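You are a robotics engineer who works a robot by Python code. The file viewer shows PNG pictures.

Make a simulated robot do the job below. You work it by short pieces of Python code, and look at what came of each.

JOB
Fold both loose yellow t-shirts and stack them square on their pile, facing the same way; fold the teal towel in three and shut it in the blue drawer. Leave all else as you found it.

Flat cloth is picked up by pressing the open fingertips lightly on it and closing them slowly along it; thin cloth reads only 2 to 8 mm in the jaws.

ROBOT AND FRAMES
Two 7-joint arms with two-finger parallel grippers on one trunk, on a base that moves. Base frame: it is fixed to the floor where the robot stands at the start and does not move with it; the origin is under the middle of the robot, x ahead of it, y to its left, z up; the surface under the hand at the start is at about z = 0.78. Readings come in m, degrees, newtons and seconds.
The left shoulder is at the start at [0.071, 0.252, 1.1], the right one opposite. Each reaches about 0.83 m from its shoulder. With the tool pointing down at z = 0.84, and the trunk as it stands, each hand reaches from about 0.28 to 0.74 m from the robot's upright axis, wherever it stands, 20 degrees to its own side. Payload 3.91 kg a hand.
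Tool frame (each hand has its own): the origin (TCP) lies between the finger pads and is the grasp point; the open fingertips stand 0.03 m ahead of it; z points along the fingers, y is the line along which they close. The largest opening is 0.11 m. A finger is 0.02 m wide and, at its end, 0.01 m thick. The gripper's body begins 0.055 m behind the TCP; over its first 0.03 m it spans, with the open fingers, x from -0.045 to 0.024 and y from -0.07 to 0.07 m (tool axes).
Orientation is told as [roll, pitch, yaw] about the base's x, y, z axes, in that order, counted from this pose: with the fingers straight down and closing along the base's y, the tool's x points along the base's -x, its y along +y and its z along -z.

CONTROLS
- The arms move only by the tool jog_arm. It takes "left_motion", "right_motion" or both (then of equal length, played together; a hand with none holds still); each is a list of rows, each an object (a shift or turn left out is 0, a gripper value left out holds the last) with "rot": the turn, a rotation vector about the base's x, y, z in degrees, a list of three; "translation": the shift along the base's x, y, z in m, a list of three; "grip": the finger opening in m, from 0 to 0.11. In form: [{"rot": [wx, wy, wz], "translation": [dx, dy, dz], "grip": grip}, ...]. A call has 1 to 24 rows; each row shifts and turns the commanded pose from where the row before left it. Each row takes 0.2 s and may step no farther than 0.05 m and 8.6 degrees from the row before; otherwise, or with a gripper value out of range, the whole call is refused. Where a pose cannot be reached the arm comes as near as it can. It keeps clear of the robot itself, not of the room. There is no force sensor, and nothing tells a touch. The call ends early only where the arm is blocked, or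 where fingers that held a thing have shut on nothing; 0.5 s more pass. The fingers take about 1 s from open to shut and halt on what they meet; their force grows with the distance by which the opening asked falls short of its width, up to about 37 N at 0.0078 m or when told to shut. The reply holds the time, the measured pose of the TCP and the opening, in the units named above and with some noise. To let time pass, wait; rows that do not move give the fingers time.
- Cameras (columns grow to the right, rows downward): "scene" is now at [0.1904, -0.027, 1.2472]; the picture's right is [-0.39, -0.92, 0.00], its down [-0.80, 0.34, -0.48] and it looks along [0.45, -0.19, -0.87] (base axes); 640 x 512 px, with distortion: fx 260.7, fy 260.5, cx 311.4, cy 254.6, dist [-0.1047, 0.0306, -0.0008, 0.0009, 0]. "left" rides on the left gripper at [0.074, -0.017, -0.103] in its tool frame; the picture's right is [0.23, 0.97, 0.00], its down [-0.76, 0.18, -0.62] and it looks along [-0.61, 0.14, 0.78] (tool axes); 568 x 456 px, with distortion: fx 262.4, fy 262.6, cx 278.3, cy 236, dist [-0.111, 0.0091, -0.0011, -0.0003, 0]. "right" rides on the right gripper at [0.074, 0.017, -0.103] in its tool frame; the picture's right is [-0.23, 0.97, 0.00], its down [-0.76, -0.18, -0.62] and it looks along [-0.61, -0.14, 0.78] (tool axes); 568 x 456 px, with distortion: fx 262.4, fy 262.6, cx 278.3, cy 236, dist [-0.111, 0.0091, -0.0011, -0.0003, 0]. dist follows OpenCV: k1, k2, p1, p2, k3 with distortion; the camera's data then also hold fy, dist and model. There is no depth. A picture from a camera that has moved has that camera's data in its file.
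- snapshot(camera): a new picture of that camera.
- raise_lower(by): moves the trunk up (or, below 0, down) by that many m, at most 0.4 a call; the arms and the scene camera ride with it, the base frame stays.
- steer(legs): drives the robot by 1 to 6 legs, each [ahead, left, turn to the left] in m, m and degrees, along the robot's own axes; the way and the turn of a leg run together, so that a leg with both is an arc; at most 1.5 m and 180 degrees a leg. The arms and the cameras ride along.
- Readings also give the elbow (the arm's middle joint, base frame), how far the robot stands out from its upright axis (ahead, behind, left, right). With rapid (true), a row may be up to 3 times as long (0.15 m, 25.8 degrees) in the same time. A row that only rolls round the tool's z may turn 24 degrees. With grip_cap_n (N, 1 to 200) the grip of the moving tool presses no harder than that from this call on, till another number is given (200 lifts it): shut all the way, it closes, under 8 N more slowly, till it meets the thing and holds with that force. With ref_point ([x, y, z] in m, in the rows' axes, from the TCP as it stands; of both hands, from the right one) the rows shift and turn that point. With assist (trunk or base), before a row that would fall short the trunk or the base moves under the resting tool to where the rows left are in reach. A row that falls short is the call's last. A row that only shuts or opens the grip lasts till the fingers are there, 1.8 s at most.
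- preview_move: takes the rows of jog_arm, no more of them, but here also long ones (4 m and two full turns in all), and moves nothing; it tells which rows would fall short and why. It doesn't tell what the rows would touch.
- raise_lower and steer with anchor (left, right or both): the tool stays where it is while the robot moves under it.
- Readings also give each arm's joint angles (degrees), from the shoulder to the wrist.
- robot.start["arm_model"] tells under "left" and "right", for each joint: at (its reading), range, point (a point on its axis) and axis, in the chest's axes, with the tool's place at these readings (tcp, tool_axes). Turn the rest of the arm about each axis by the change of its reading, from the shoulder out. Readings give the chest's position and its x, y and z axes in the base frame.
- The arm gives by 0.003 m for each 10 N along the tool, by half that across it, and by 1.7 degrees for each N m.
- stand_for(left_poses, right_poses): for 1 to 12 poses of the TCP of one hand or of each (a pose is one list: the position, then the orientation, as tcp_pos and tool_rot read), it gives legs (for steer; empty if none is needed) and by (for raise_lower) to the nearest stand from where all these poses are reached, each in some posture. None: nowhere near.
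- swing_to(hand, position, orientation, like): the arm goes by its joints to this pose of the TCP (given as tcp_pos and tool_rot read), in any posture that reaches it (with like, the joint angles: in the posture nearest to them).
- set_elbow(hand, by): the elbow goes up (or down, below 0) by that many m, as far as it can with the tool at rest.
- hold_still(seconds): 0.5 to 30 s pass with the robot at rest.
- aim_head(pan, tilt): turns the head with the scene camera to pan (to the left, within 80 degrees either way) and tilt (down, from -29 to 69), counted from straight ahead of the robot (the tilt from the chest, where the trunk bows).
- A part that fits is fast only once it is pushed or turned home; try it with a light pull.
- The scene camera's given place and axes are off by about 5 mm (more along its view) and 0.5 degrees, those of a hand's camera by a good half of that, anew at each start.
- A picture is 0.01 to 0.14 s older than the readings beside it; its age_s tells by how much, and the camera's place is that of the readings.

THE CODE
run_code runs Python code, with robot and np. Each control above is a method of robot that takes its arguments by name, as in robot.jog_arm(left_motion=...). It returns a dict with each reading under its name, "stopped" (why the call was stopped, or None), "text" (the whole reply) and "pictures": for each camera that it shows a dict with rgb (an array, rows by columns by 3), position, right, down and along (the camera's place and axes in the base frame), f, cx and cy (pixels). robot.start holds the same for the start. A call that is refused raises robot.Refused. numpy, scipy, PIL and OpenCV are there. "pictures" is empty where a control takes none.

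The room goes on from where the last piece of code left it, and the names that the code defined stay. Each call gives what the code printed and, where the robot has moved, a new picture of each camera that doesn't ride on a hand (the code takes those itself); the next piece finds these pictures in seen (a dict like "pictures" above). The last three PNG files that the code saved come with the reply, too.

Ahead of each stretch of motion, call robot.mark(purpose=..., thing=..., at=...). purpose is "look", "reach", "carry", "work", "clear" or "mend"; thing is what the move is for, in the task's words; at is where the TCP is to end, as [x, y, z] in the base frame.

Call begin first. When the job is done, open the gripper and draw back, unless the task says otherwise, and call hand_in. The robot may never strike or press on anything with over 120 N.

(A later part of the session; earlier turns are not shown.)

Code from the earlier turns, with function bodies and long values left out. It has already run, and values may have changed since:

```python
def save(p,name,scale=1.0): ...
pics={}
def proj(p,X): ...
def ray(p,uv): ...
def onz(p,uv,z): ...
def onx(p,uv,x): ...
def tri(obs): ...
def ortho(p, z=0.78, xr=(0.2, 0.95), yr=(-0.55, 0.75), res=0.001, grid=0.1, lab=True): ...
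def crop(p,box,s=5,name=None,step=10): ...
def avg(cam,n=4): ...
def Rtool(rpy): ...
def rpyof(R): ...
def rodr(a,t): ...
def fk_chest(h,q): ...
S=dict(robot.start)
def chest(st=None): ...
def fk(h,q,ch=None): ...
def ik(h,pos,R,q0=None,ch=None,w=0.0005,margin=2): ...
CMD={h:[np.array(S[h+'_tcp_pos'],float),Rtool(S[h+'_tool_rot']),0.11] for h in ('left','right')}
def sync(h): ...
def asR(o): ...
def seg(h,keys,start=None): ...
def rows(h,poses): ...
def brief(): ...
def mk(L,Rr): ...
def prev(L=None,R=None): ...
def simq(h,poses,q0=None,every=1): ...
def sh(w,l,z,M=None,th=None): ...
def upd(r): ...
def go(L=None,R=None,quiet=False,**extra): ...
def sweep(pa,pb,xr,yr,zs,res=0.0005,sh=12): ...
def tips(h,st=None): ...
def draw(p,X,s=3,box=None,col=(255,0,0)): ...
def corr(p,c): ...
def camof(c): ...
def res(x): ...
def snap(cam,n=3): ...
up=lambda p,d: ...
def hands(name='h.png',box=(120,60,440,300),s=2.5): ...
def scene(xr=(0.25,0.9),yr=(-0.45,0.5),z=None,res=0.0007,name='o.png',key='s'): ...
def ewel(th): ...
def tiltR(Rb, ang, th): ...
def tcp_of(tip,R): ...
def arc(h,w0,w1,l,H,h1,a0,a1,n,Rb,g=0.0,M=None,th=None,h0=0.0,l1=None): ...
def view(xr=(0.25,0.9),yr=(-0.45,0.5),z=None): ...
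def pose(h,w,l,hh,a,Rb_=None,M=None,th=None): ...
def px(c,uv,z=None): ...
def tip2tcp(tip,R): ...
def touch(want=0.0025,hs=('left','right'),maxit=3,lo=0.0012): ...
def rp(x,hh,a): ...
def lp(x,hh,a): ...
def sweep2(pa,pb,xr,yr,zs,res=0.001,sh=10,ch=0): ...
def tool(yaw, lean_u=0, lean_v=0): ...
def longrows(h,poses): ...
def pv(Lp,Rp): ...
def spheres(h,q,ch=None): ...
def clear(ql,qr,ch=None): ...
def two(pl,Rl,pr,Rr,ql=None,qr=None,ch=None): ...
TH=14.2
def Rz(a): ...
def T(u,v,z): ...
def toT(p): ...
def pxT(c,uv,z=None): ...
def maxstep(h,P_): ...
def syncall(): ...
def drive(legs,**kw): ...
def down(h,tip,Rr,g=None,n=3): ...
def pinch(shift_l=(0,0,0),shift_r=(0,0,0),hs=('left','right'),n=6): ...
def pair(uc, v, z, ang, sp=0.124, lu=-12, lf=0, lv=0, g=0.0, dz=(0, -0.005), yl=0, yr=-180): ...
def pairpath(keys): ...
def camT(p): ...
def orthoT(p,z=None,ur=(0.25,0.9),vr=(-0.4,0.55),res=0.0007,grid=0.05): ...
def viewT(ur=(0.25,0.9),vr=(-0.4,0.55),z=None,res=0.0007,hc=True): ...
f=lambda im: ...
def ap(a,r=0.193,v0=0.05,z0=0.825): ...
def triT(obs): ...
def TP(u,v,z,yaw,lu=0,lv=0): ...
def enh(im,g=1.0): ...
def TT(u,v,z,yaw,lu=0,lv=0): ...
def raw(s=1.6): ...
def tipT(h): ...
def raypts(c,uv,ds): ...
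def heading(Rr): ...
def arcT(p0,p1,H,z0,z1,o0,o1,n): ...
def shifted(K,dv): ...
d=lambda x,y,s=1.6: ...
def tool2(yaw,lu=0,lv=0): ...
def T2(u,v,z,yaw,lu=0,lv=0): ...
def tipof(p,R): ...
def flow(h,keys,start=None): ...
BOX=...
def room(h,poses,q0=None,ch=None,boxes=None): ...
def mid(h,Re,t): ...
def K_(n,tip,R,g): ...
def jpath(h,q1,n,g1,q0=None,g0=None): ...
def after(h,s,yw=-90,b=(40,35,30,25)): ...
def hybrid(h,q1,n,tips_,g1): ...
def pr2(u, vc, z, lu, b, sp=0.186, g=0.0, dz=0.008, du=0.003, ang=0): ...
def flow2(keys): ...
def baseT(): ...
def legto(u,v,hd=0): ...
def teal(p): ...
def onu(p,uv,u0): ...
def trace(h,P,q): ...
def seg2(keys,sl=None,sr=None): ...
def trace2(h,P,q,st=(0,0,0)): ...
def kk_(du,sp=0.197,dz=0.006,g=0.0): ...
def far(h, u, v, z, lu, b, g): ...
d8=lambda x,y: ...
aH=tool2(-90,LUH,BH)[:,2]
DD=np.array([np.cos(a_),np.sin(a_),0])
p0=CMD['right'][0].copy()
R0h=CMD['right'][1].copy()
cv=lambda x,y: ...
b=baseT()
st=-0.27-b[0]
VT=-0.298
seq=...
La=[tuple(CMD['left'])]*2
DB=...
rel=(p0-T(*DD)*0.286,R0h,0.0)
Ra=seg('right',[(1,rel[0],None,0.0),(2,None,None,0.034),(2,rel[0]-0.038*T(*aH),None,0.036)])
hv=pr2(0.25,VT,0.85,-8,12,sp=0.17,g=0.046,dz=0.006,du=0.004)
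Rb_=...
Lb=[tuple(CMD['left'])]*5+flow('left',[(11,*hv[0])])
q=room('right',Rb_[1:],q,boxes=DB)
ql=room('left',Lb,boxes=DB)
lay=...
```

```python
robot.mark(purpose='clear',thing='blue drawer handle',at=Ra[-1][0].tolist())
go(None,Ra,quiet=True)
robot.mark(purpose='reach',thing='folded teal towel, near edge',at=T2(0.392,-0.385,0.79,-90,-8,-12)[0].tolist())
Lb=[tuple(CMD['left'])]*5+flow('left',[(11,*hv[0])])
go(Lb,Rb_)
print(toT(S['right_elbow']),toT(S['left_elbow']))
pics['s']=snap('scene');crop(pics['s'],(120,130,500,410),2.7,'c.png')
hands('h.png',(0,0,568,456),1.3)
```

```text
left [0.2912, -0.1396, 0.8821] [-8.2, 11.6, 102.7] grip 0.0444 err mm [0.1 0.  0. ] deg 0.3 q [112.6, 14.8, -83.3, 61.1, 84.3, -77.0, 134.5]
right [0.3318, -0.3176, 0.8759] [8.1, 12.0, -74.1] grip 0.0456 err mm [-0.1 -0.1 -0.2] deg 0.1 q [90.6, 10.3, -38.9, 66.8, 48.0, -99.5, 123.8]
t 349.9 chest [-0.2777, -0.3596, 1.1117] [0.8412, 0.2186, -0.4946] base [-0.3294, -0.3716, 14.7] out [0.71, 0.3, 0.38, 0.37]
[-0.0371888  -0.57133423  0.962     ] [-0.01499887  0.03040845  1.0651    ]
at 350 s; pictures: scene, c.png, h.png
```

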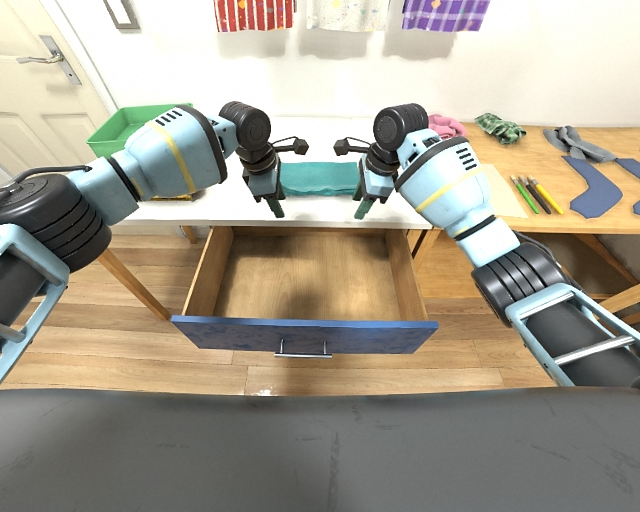

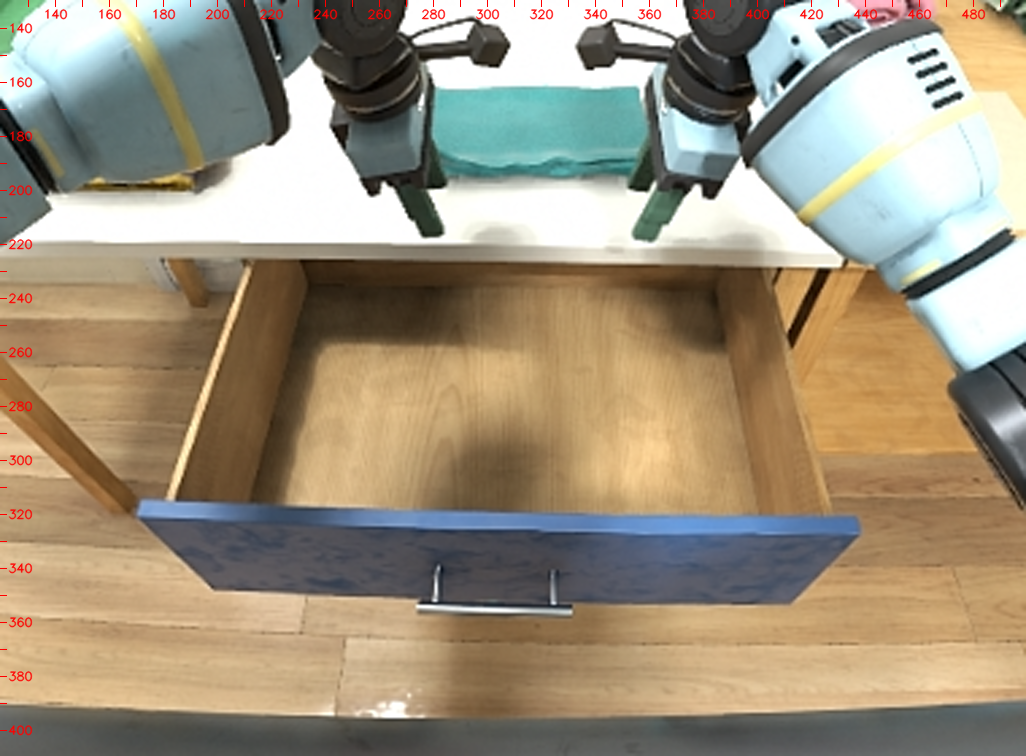

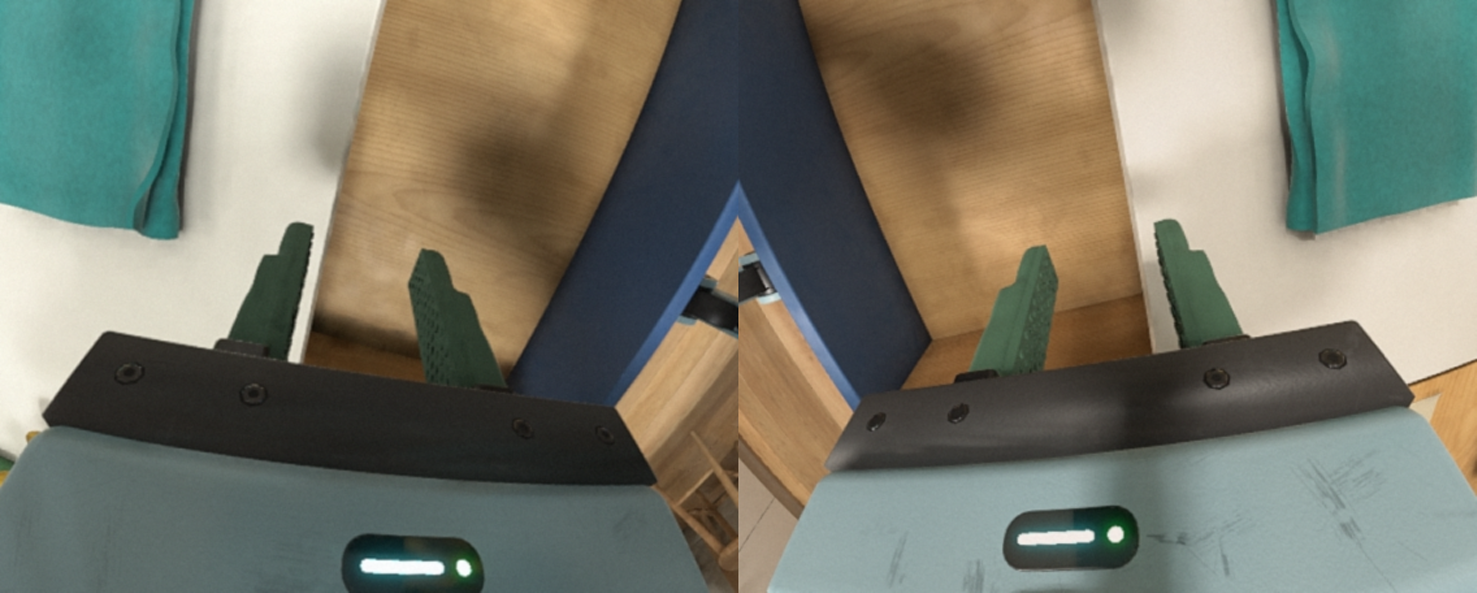

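```python
pics['hv_l']=pics['l'];pics['hv_r']=pics['r'];pics['hv_s']=pics['s'];f_=1.3
def onv(p,uv,v0):
    o=toT(p['position']);dd=toT(np.ravel(ray(p,uv))); return o+dd*(v0-o[1])/dd[1]
print('floor corner by u',onu(pics['r'],((931-738)/f_,340/f_),0.003).round(3),'by v',onv(pics['r'],((931-738)/f_,340/f_),-0.522).round(3))
print('floor/panel line',onu(pics['r'],((850-738)/f_,140/f_),0.009).round(3),onu(pics['l'],(620/f_,160/f_),0.011).round(3))
print('table edge',pxT('r',((1120-738)/f_,150/f_),0.78).round(3),pxT('l',(345/f_,150/f_),0.785).round(3))
drive([legto(-0.275,-0.288,0)]);print(baseT(),tipT('left'),tipT('right'))
pics['s']=snap('scene');crop(pics['s'],(160,130,460,410),3,'c.png')
hands('h.png',(60,0,520,330),1.65)
```

```text
floor corner by u [ 0.003 -0.521  0.582] by v [ 0.002 -0.522  0.58 ]
floor/panel line [ 0.009 -0.262  0.572] [ 0.011 -0.313  0.6  ]
table edge [ 0.273 -0.345  0.78 ] [ 0.278 -0.251  0.785]
left [0.4269, -0.12, 0.8822] [-8.3, 11.6, 102.2] grip 0.0444 err mm [0. 0. 0.] deg 0.0 q [112.6, 14.9, -83.3, 61.2, 84.3, -77.0, 134.6]
right [0.466, -0.2983, 0.8762] [8.2, 12.0, -74.6] grip 0.0456 err mm [0. 0. 0.] deg 0.0 q [90.6, 10.4, -38.9, 66.9, 47.9, -99.4, 123.9]
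t 351.8 chest [-0.1437, -0.3351, 1.1117] [0.8433, 0.2115, -0.4942] base [-0.1961, -0.3507, 14.0] out [0.71, 0.3, 0.38, 0.37]
[-0.27613753 -0.29187971 -0.2       ] [ 0.38853906 -0.22717182  0.85312055] [ 0.38273498 -0.39723695  0.84715558]
at 352 s; pictures: scene, c.png, h.png
```

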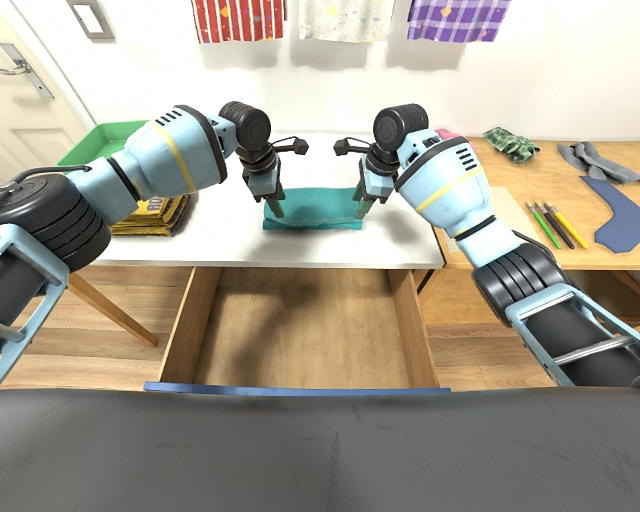

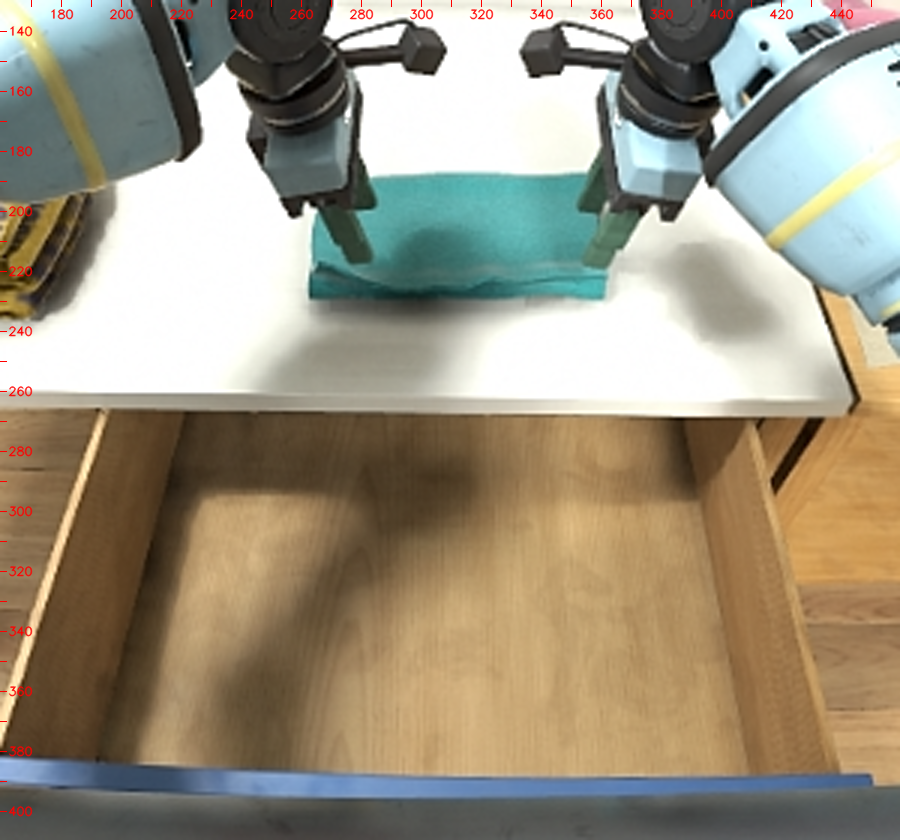

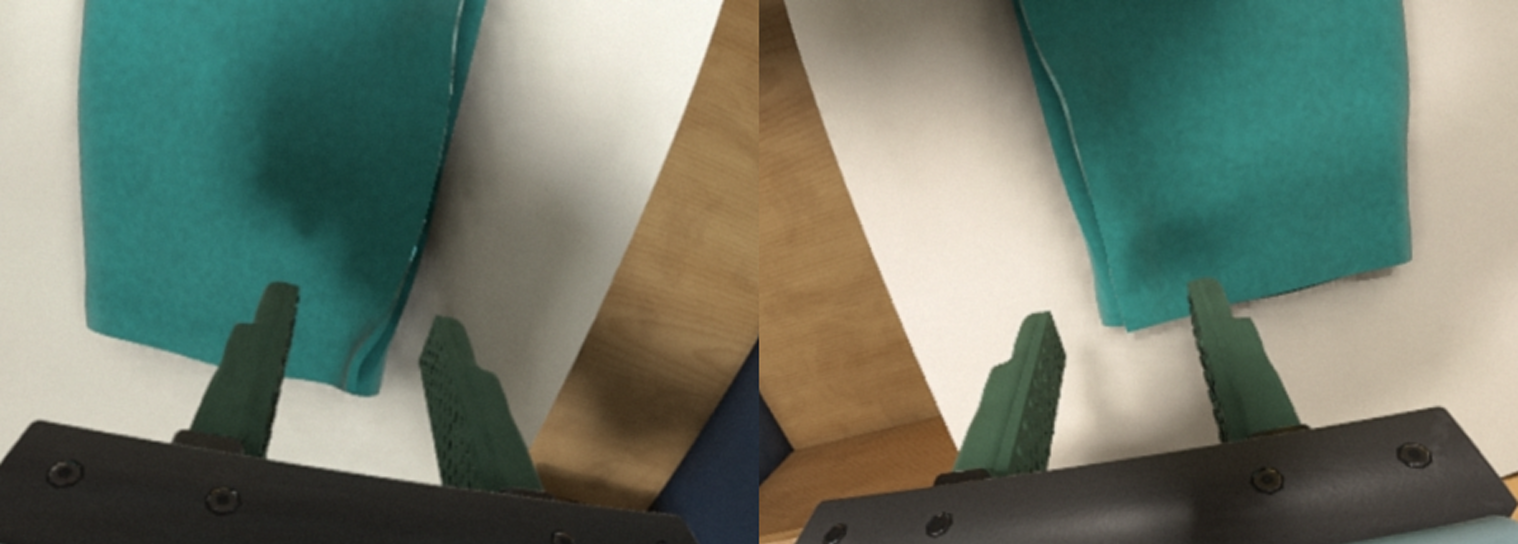

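```python
A_=lambda x,y,o=0:((x-o)/1.3,y/1.3);B_=lambda x,y,o=0:(60+(x-o)/1.65,y/1.65)
print('L fold',triT([('hv_l',A_(178,236)),('l',B_(378,394))]))
print('L flap',triT([('hv_l',A_(135,229)),('l',B_(342,387))]))
print('R fold',triT([('hv_r',A_(1289,229,738)),('r',B_(1103,324,759))]))
print('R flap',triT([('hv_r',A_(1315,237,738)),('r',B_(1128,331,759))]))
print('floor corner',triT([('hv_r',A_(931,340,738)),('r',B_(793,449,759))]))
for uv in ((398,330),(415,275),(432,215)): print('L fold edge',pxT('l',B_(*uv),0.795).round(3))
for uv in ((375,325),(408,270),(428,215)): print('L flap edge',pxT('l',B_(*uv),0.808).round(3))
for uv in ((1096,280),(1080,225),(1060,160)): print('R fold edge',pxT('r',B_(*uv,759),0.789).round(3))
for uv in ((1113,280),(1095,220),(1077,160)): print('R flap edge',pxT('r',B_(*uv,759),0.802).round(3))
crop(pics['hv_l'],(40,60,200,220),5,'a.png')
```

```text
L fold (array([ 0.374, -0.177,  0.794]), [array([-0.6,  1.8]), array([ 0.6, -1.7])])
L flap (array([ 0.392, -0.183,  0.811]), [array([-0.1,  0.4]), array([ 0.1, -0.4])])
R fold (array([ 0.375, -0.415,  0.782]), [array([0. , 0.2]), array([-0. , -0.2])])
R flap (array([ 0.386, -0.419,  0.794]), [array([-0., -1.]), array([0.1, 1.1])])
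floor corner (array([ 0.003, -0.521,  0.581]), [array([-0.1, -0.2]), array([0. , 0.2])])
L fold edge [ 0.373 -0.211  0.795]
L fold edge [ 0.372 -0.238  0.795]
L fold edge [ 0.372 -0.265  0.795]
L flap edge [ 0.384 -0.215  0.808]
L flap edge [ 0.376 -0.242  0.808]
L flap edge [ 0.374 -0.265  0.808]
R fold edge [ 0.377 -0.392  0.789]
R fold edge [ 0.376 -0.367  0.789]
R fold edge [ 0.375 -0.34   0.789]
R flap edge [ 0.384 -0.392  0.802]
R flap edge [ 0.383 -0.366  0.802]
R flap edge [ 0.382 -0.342  0.802]
at 352 s; pictures: a.png
```

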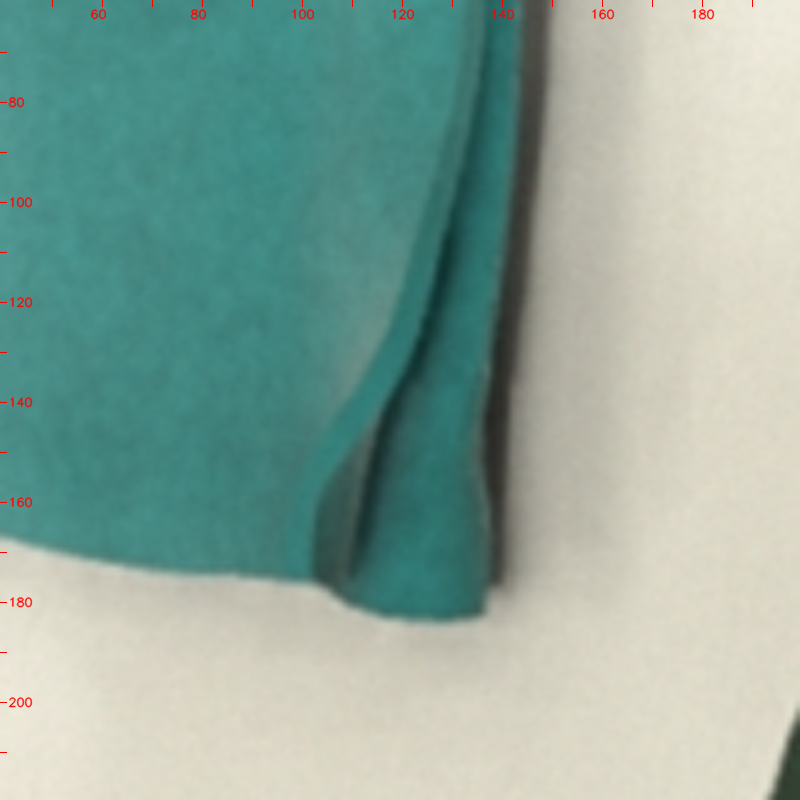

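```python
r=robot.set_elbow(hand='right',by=0.09);upd(r);print(r['stopped'],toT(S['right_elbow']))
gl=np.array([0.391,-0.214,0.7925]);gr=np.array([0.395,-0.381,0.7855])
L=seg('left',[(3,*T2(*(gl+[0,0,0.025]),90,-6,12),0.046),(2,*T2(*(gl+[0,0,0.007]),90,-6,12),None),(2,*T2(*gl,90,-6,12),None)])
R=seg('right',[(3,*T2(*(gr+[0,0,0.025]),-90,-6,-12),0.046),(2,*T2(*(gr+[0,0,0.007]),-90,-6,-12),None),(2,*T2(*gr,-90,-6,-12),None)])
ex=[pr2(0.412,VT,0.783,-6,12,sp=0.167,dz=0.007)]
r=prev(L+[ex[0][0]],R+[ex[0][1]])
if 'every row' in r['text']:
    go(L,R)
    touch(want=0.002,lo=0.001)
    print(tipT('left'),tipT('right'))
    hands('h.png',(120,60,440,300),2.4)
```

```text
None [ 0.11222072 -0.63678532  1.0518    ]
preview: every row is in reach
left [0.4276, -0.1063, 0.8225] [-6.3, 11.8, 103.1] grip 0.0446 err mm [ 0.6 -0.   0.8] deg 0.3 q [107.1, 13.9, -83.2, 55.6, 82.9, -73.8, 130.3]
right [0.4757, -0.279, 0.8151] [6.3, 12.0, -74.4] grip 0.0456 err mm [0.8 0.3 0.4] deg 0.2 q [104.9, 14.4, -79.5, 54.2, 80.4, -74.8, 127.1]
t 355.4 chest [-0.1433, -0.3353, 1.1119] [0.8435, 0.2115, -0.4938] base [-0.1958, -0.3507, 14.0] out [0.72, 0.3, 0.38, 0.38]
left [0.4277, -0.1065, 0.8213] [-6.4, 11.8, 103.1] grip 0.0446 err mm [ 0.7 -0.2  1.3] deg 0.4 q [107.0, 13.9, -83.2, 55.7, 82.8, -73.6, 130.3]
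right [0.4757, -0.2794, 0.8141] [6.4, 12.0, -74.4] grip 0.0456 err mm [ 0.8 -0.1  1.5] deg 0.3 q [104.8, 14.4, -79.6, 54.2, 80.2, -74.6, 127.1]
t 356.1 chest [-0.1435, -0.3353, 1.1119] [0.8435, 0.2115, -0.4937] base [-0.1958, -0.3507, 14.0] out [0.72, 0.3, 0.38, 0.38]
[ 0.39173295 -0.21432362  0.79211699] [ 0.3958179  -0.38127742  0.78493845]
at 356 s; pictures: scene, h.png
```

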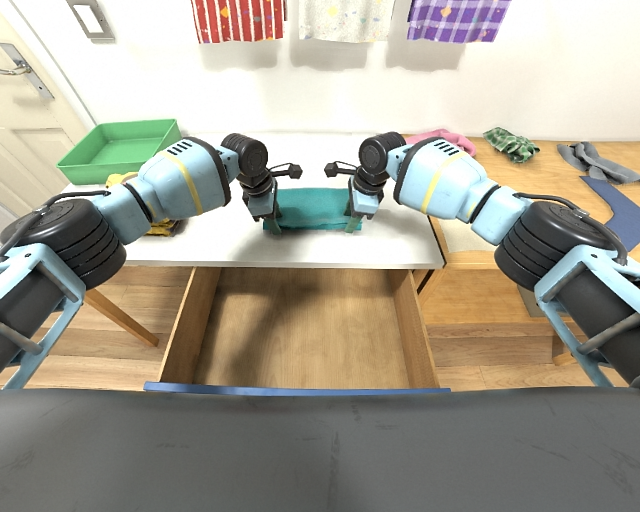

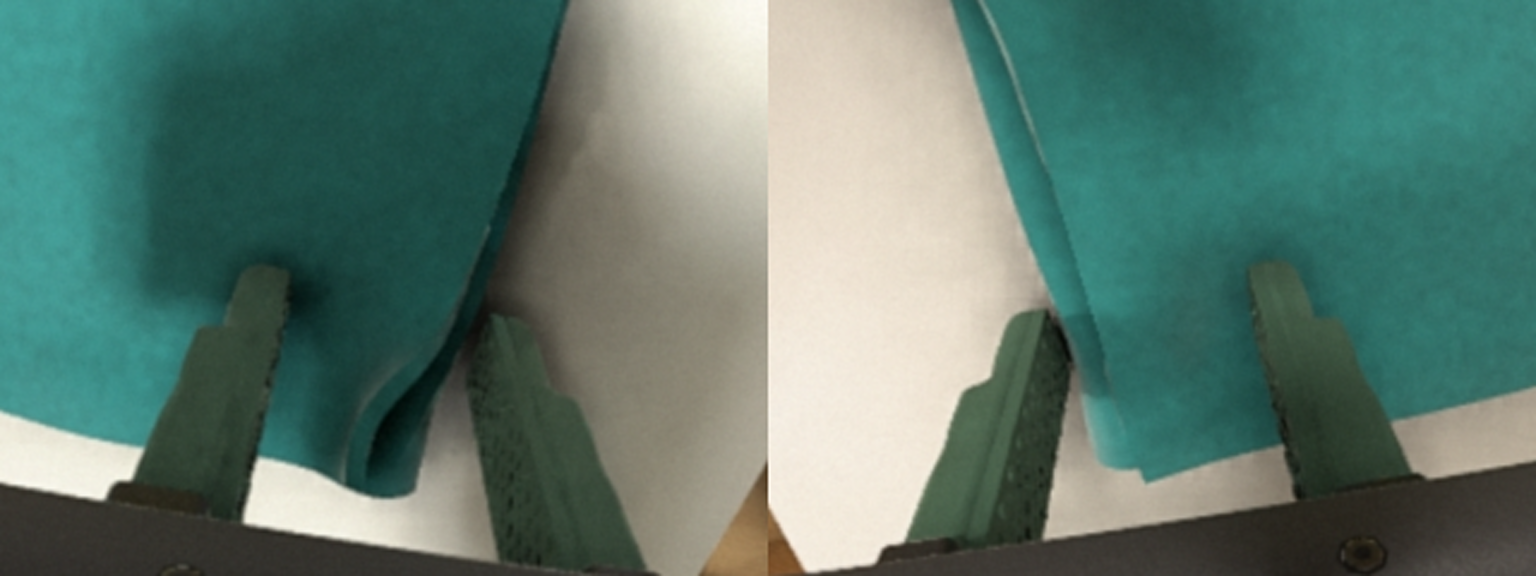

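```python
pinch(T(0.017,0,0.0012),T(0.017,0,0.0012))
hands('h0.png',(120,60,440,300),2.4)
tl,tr=tipT('left'),tipT('right');print(tl,tr)
kq=dict(sp=0.167,dz=0.007,du=-0.004)
if min(S['left_grip_width'],S['right_grip_width'])>0.004:
    L,R=flow2([(4,(0.413,VT,0.825,-8,12),kq)])
    robot.mark(purpose='carry',thing='folded teal towel, into the blue drawer',at=T2(0.12,-0.185,0.605,90,-5,12)[0].tolist())
    go(L,R)
    pics['s']=snap('scene');crop(pics['s'],(230,160,400,260),6,'c.png')
    hands('h.png',(60,0,520,330),1.65)
```

```text
left [0.4426, -0.1029, 0.824] [-6.0, 12.2, 103.0] grip 0.0086 err mm [-0.9 -0.8  3.4] deg 0.3 q [107.4, 10.2, -82.0, 47.1, 84.0, -74.1, 125.0]
right [0.4908, -0.275, 0.8177] [6.4, 12.3, -74.3] grip 0.0096 err mm [-0.6  0.1  4.5] deg 0.5 q [105.6, 10.7, -78.5, 45.8, 81.1, -74.8, 122.1]
t 358.4 chest [-0.1445, -0.3353, 1.1121] [0.844, 0.2116, -0.4929] base [-0.1958, -0.3507, 14.0] out [0.74, 0.3, 0.36, 0.36]
[ 0.40683751 -0.21469828  0.79483815] [ 0.41152092 -0.38055789  0.7885713 ]
left [0.4462, -0.1021, 0.8579] [-7.9, 12.0, 102.6] grip 0.0082 err mm [ 0.6 -0.   0.3] deg 0.3 q [110.7, 12.1, -82.9, 51.5, 84.6, -75.1, 127.7]
right [0.4941, -0.2753, 0.8507] [8.1, 11.9, -73.9] grip 0.0091 err mm [ 0.6 -0.2  0.1] deg 0.2 q [107.9, 12.6, -77.5, 50.4, 80.2, -76.8, 124.7]
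t 359.7 chest [-0.1429, -0.3352, 1.112] [0.8433, 0.2115, -0.4941] base [-0.1959, -0.3507, 14.0] out [0.74, 0.3, 0.37, 0.37]
at 360 s; pictures: scene, h0.png, c.png, h.png
```

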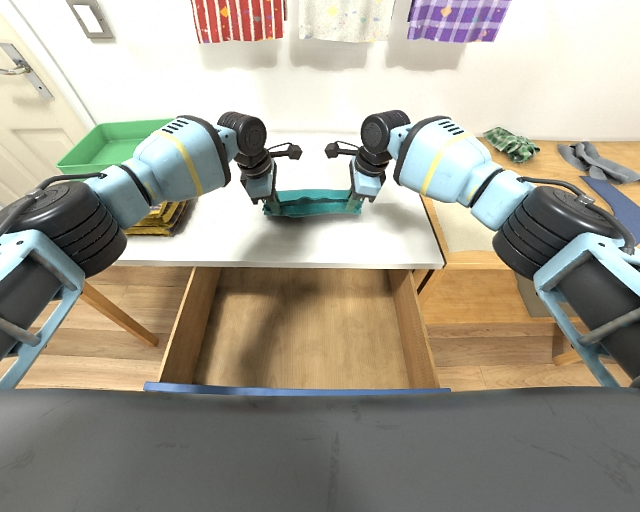

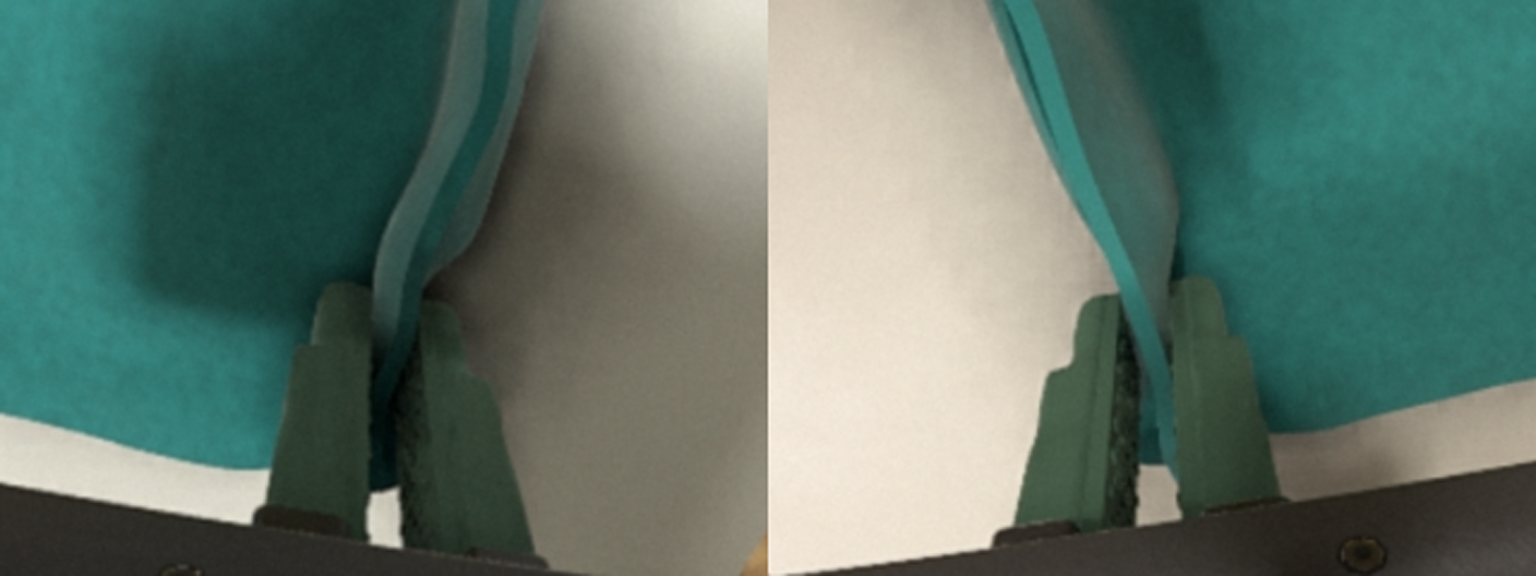

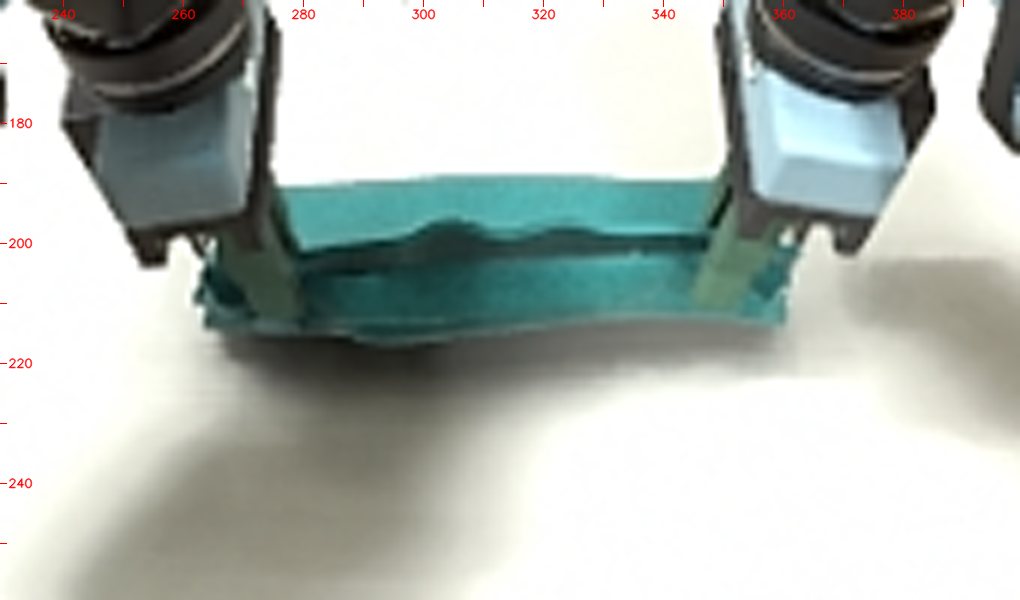

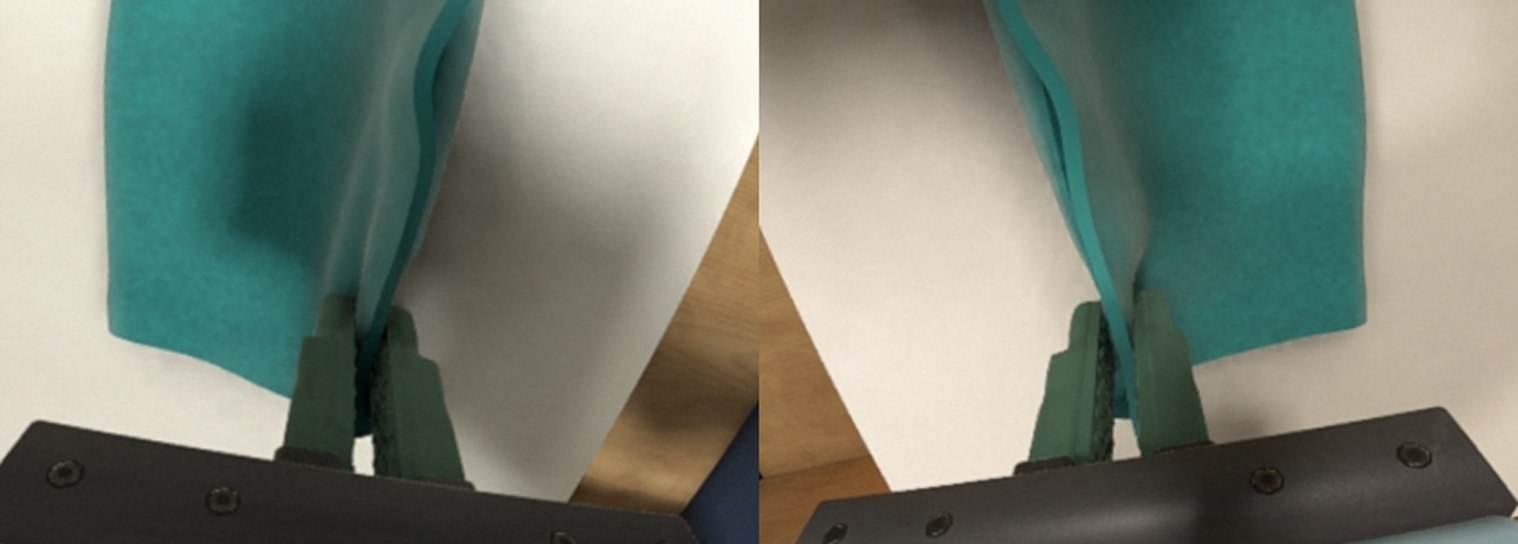

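```python
kq=dict(sp=0.169,dz=0.007,du=-0.002)
L,R=flow2([(4,(0.405,-0.293,0.885,-11,12),kq),(8,(0.362,-0.285,0.925,-15,12),kq)])
r=prev(L,R)
if 'every row' in r['text']:
    go(L,R)
    pics['s']=snap('scene',1);crop(pics['s'],(220,130,410,260),5,'c0.png')
    if min(S['left_grip_width'],S['right_grip_width'])>0.006:
        drive([legto(-0.41,-0.277,-0.6)]);print(baseT(),tipT('left'),tipT('right'))
        pics['s']=snap('scene');crop(pics['s'],(200,130,420,360),4,'c.png')
        hands('h.png',(0,0,568,400),1.33)
```

```text
preview: every row is in reach
left [0.3908, -0.1015, 0.9562] [-15.4, 11.6, 101.0] grip 0.0079 err mm [ 0.5  0.1 -0.6] deg 0.1 q [117.9, 25.9, -81.3, 81.9, 81.8, -79.3, 144.4]
right [0.437, -0.2779, 0.9495] [15.2, 11.8, -72.5] grip 0.0091 err mm [ 0.3 -0.8 -0.3] deg 0.3 q [115.4, 24.0, -78.3, 80.5, 79.4, -80.6, 143.9]
t 361.8 chest [-0.1429, -0.335, 1.1111] [0.8427, 0.2113, -0.4951] base [-0.1959, -0.3507, 14.0] out [0.67, 0.3, 0.44, 0.44]
left [0.2625, -0.1243, 0.9572] [-15.3, 11.6, 100.4] grip 0.0079 err mm [0. 0. 0.] deg 0.0 q [118.0, 25.9, -81.3, 81.9, 82.0, -79.4, 144.3]
right [0.3074, -0.3003, 0.9496] [15.2, 11.8, -73.1] grip 0.0091 err mm [0. 0. 0.] deg 0.0 q [115.3, 23.8, -78.3, 80.3, 79.4, -80.6, 143.8]
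t 363.6 chest [-0.2735, -0.3523, 1.1111] [0.8452, 0.203, -0.4944] base [-0.3226, -0.3634, 13.6] out [0.67, 0.3, 0.44, 0.44]
[-0.40188777 -0.27316028 -0.6       ] [ 0.23150087 -0.19122563  0.9288543 ] [ 0.23191975 -0.36024772  0.9212613 ]
at 364 s; pictures: scene, c0.png, c.png, h.png
```

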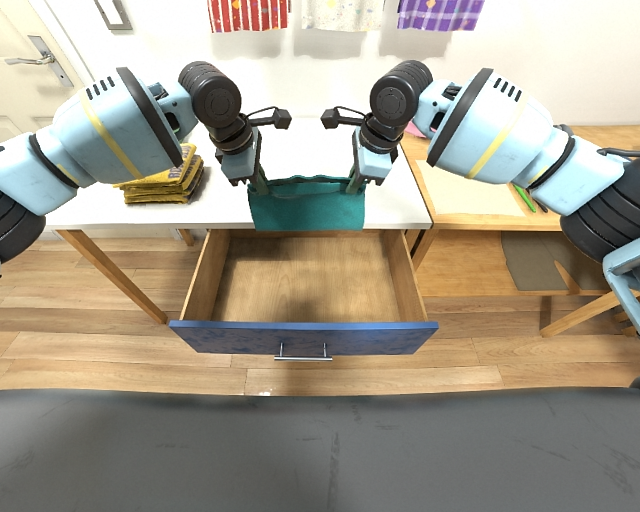

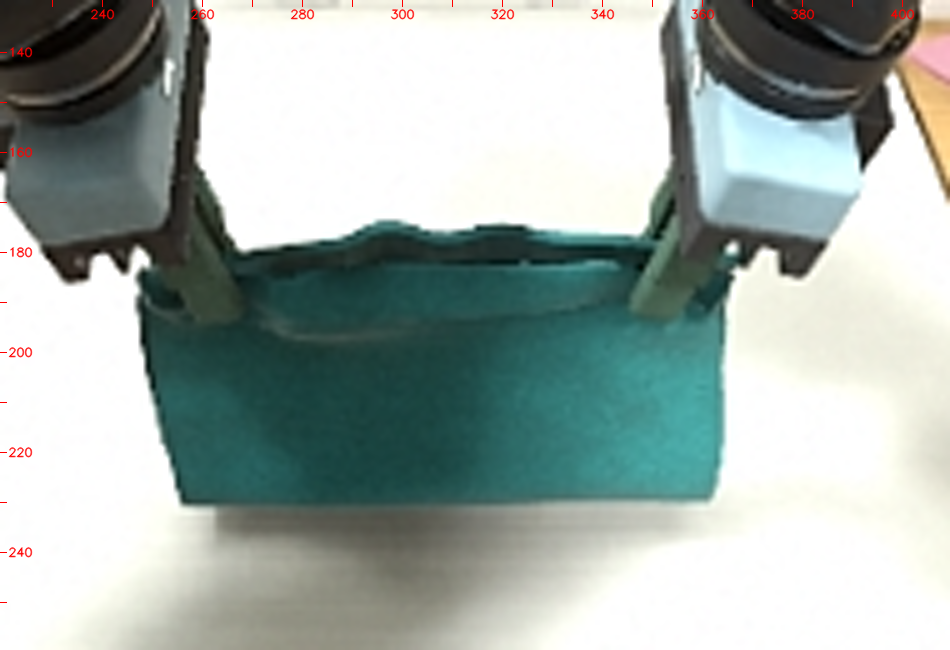

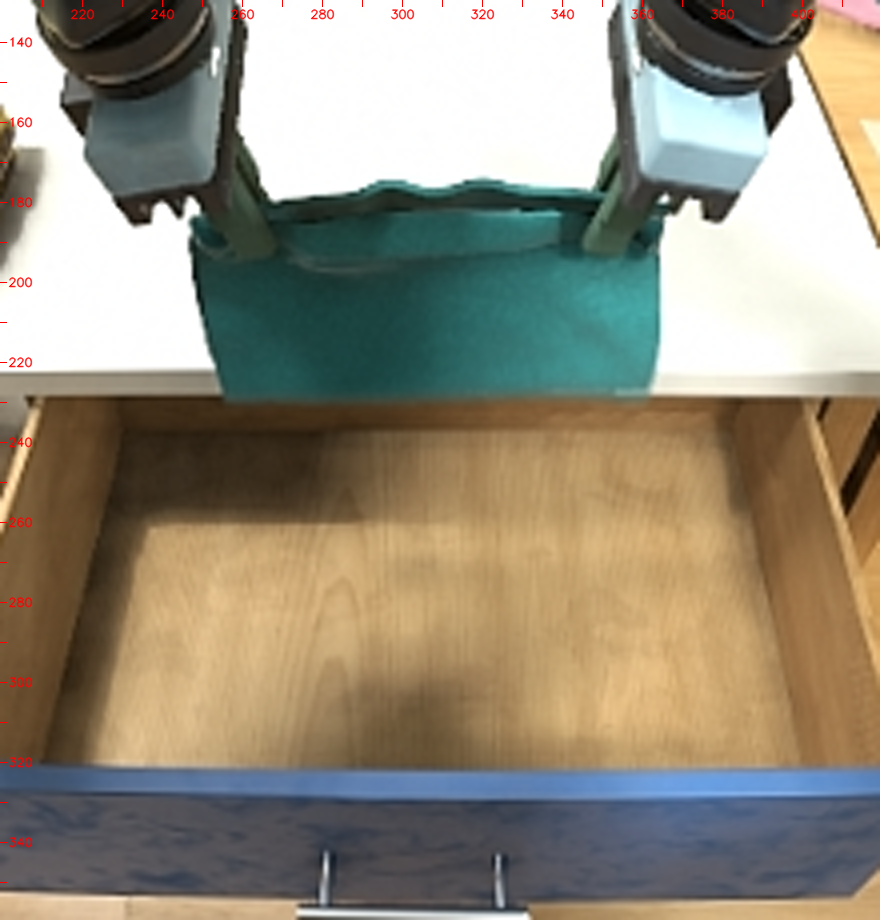

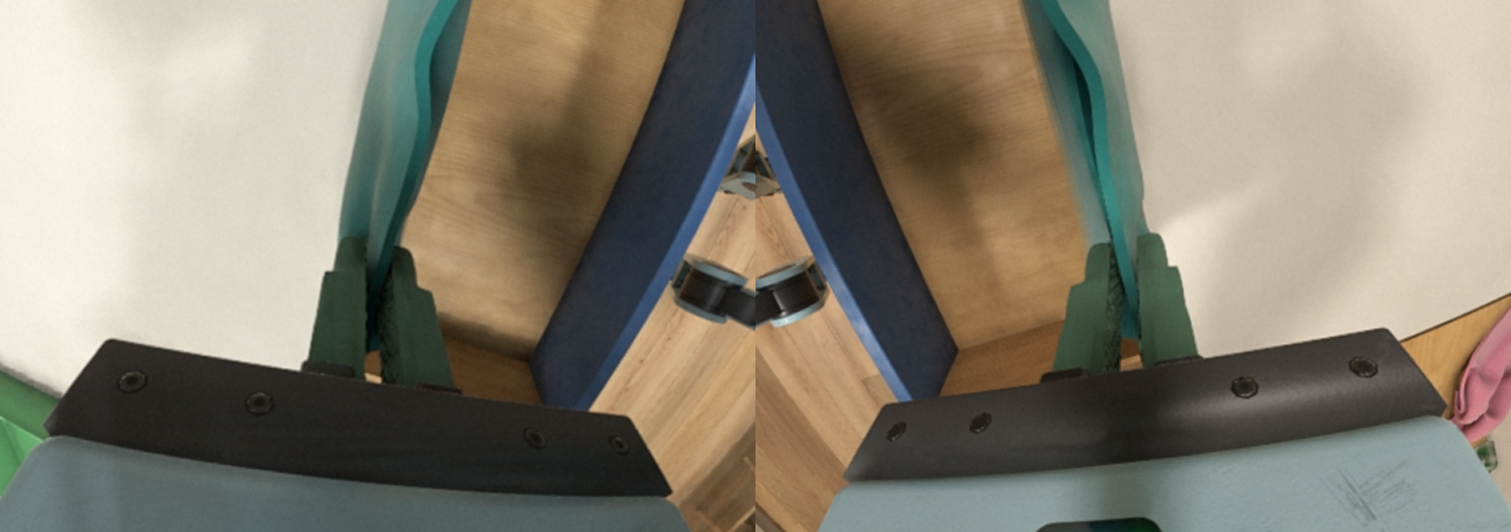

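```python
print(onu(pics['s'],(255,230),0.245).round(3),onu(pics['s'],(363,229),0.245).round(3))
def bodyclear(P,boxes):
    gx=np.array([[x,y,z] for x in (-0.045,-0.01,0.024) for y in np.linspace(-0.07,0.07,9) for z in (-0.055,-0.07,-0.085,-0.1,-0.115)]);best={}
    for i,(p,Rr,g) in enumerate(P):
        c=(p+gx@Rr.T)@Rz(TH)
        for n,b in boxes.items():
            b=np.array(b); dd=np.linalg.norm(np.maximum(np.maximum(b[:,0]-c,c-b[:,1]),0),axis=1).min()
            if n not in best or dd<best[n][0]: best[n]=(round(float(dd),3),i)
    return best
VD=-0.267
kq=dict(sp=0.169,dz=0.007,du=0.002)
L,R=flow2([(5,(0.226,-0.272,0.80,-17,12),kq),(9,(0.219,-0.27,0.722,-18,12),kq),(12,(0.192,VD,0.683,-15,12),kq),(16,(0.148,VD,0.643,-8,12),kq),(19,(0.122,VD,0.622,-3,12),kq)])
bx={k:DB[k] for k in ('panel','top')}
print(maxstep('left',L),bodyclear(L,bx),bodyclear(R,bx))
relz=[pr2(0.104,VD,0.622,0,12,g=0.046,**kq)]
print(bodyclear([relz[0][0]],bx),bodyclear([relz[0][1]],bx))
def armclear(h,P):
    q=np.array(S[h+'_joint angles']);best={}
    for i,(p,Rr,g) in enumerate(P):
        q,e,a=ik(h,p,Rr,q); sp=spheres(h,q)[:14]; c=sp[:,:3]@Rz(TH)
        for n,b in DB.items():
            b=np.array(b); dd=(np.linalg.norm(np.maximum(np.maximum(b[:,0]-c,c-b[:,1]),0),axis=1)-sp[:,3]).min()
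            if n not in best or dd<best[n][0]: best[n]=(round(float(dd),3),i)
    return best
print(armclear('left',L+[relz[0][0]]));print(armclear('right',R+[relz[0][1]]))
r=prev(L+[relz[0][0]],R+[relz[0][1]])
```

```text
[ 0.245 -0.143  0.783] [ 0.245 -0.419  0.78 ]
(np.float64(0.028), np.float64(1.7)) {'panel': (0.036, 18), 'top': (0.017, 10)} {'panel': (0.034, 18), 'top': (0.016, 9)}
{'panel': (0.025, 0), 'top': (0.091, 0)} {'panel': (0.023, 0), 'top': (0.093, 0)}
{'panel': (0.063, 19), 'sideR': (0.342, 19), 'sideL': (0.081, 19), 'top': (0.092, 10), 'stack': (0.215, 8), 'handle': (0.151, 19)}
{'panel': (0.056, 19), 'sideR': (0.072, 19), 'sideL': (0.342, 19), 'top': (0.09, 10), 'stack': (0.436, 6), 'handle': (0.148, 19)}
preview: every row is in reach
at 367 s; pictures: scene
```

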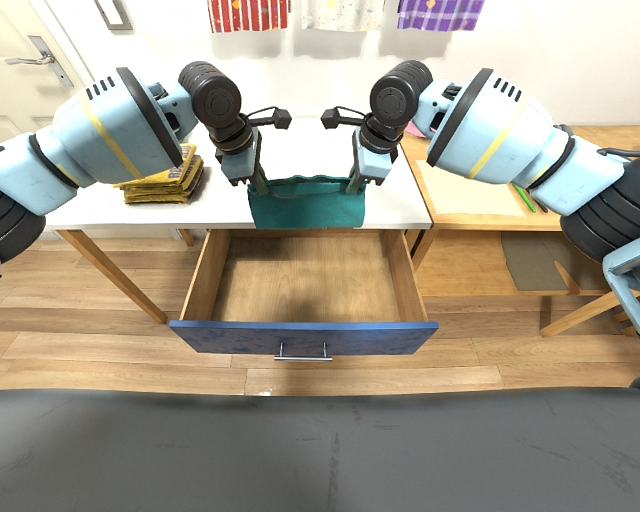

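```python
robot.mark(purpose='carry',thing='folded teal towel, into the blue drawer',at=L[-1][0].tolist())
go(L,R)
print(tipT('left'),tipT('right'))
pics['s']=snap('scene');crop(pics['s'],(200,200,420,360),4.5,'c.png')
hands('h.png',(0,0,568,400),1.33)
```

```text
left [0.1618, -0.1416, 0.6546] [-3.3, 12.0, 103.4] grip 0.0079 err mm [ 0.8 -0.5 -0.2] deg 0.3 q [90.8, 26.6, -92.5, 80.8, 70.0, -59.4, 147.3]
right [0.204, -0.318, 0.6475] [3.1, 12.3, -75.2] grip 0.0089 err mm [ 0.4 -0.5 -0.3] deg 0.3 q [87.9, 22.7, -88.9, 77.6, 67.6, -61.4, 145.9]
t 371.6 chest [-0.2733, -0.3522, 1.1111] [0.8449, 0.2029, -0.4949] base [-0.323, -0.3634, 13.6] out [0.58, 0.3, 0.44, 0.42]
[ 0.12376054 -0.18321471  0.62530423] [ 0.12131455 -0.35192813  0.61823152]
at 372 s; pictures: scene, c.png, h.png
```

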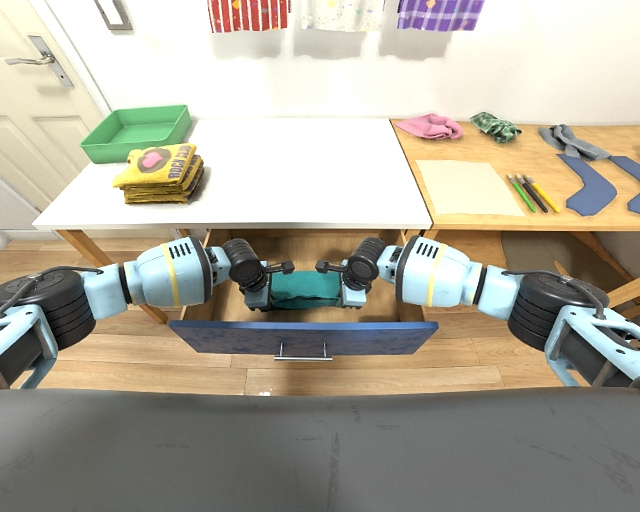

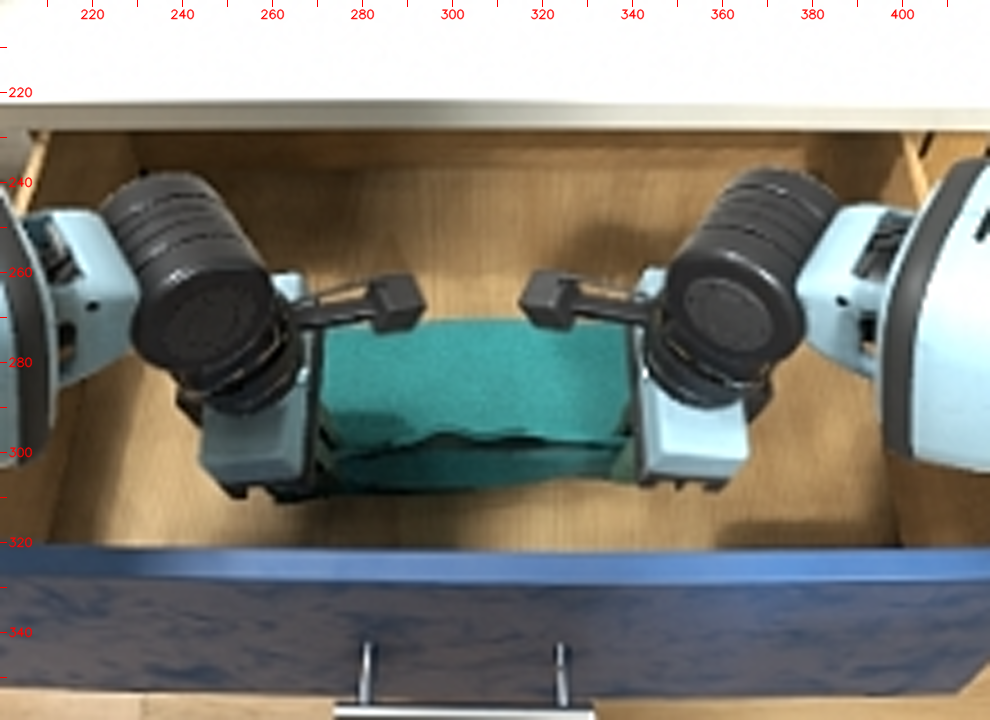

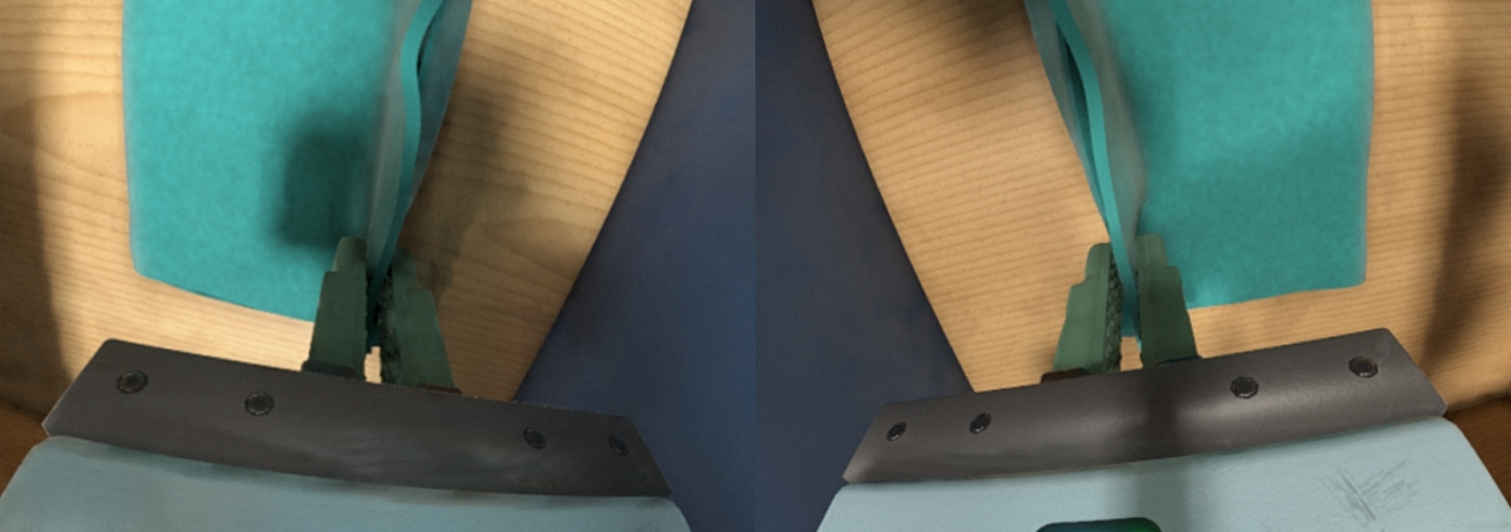

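```python
L,R=seg2([(3,(0.103,VD,0.622,0,12),dict(kq,g=0.046)),(1,(0.102,VD,0.624,0,12),dict(kq,g=0.046))])
robot.mark(purpose='clear',thing='folded teal towel in the drawer',at=L[-1][0].tolist())
go(L,R)
pics['s']=snap('scene');crop(pics['s'],(230,240,390,340),6,'c.png')
hands('h.png',(40,0,520,330),1.6)
```

```text
left [0.1439, -0.1456, 0.6559] [0.0, 12.0, 104.3] grip 0.0456 err mm [ 0.8  0.  -0.9] deg 0.1 q [90.4, 27.6, -92.2, 83.3, 71.7, -61.7, 148.4]
right [0.1862, -0.3222, 0.6489] [0.0, 11.9, -75.8] grip 0.0458 err mm [ 0.5 -0.2 -0.9] deg 0.1 q [88.5, 23.4, -90.2, 80.0, 69.8, -63.1, 147.5]
t 373.1 chest [-0.2731, -0.3522, 1.1108] [0.8447, 0.2029, -0.4953] base [-0.323, -0.3634, 13.6] out [0.57, 0.3, 0.45, 0.43]
at 373 s; pictures: scene, c.png, h.png
```

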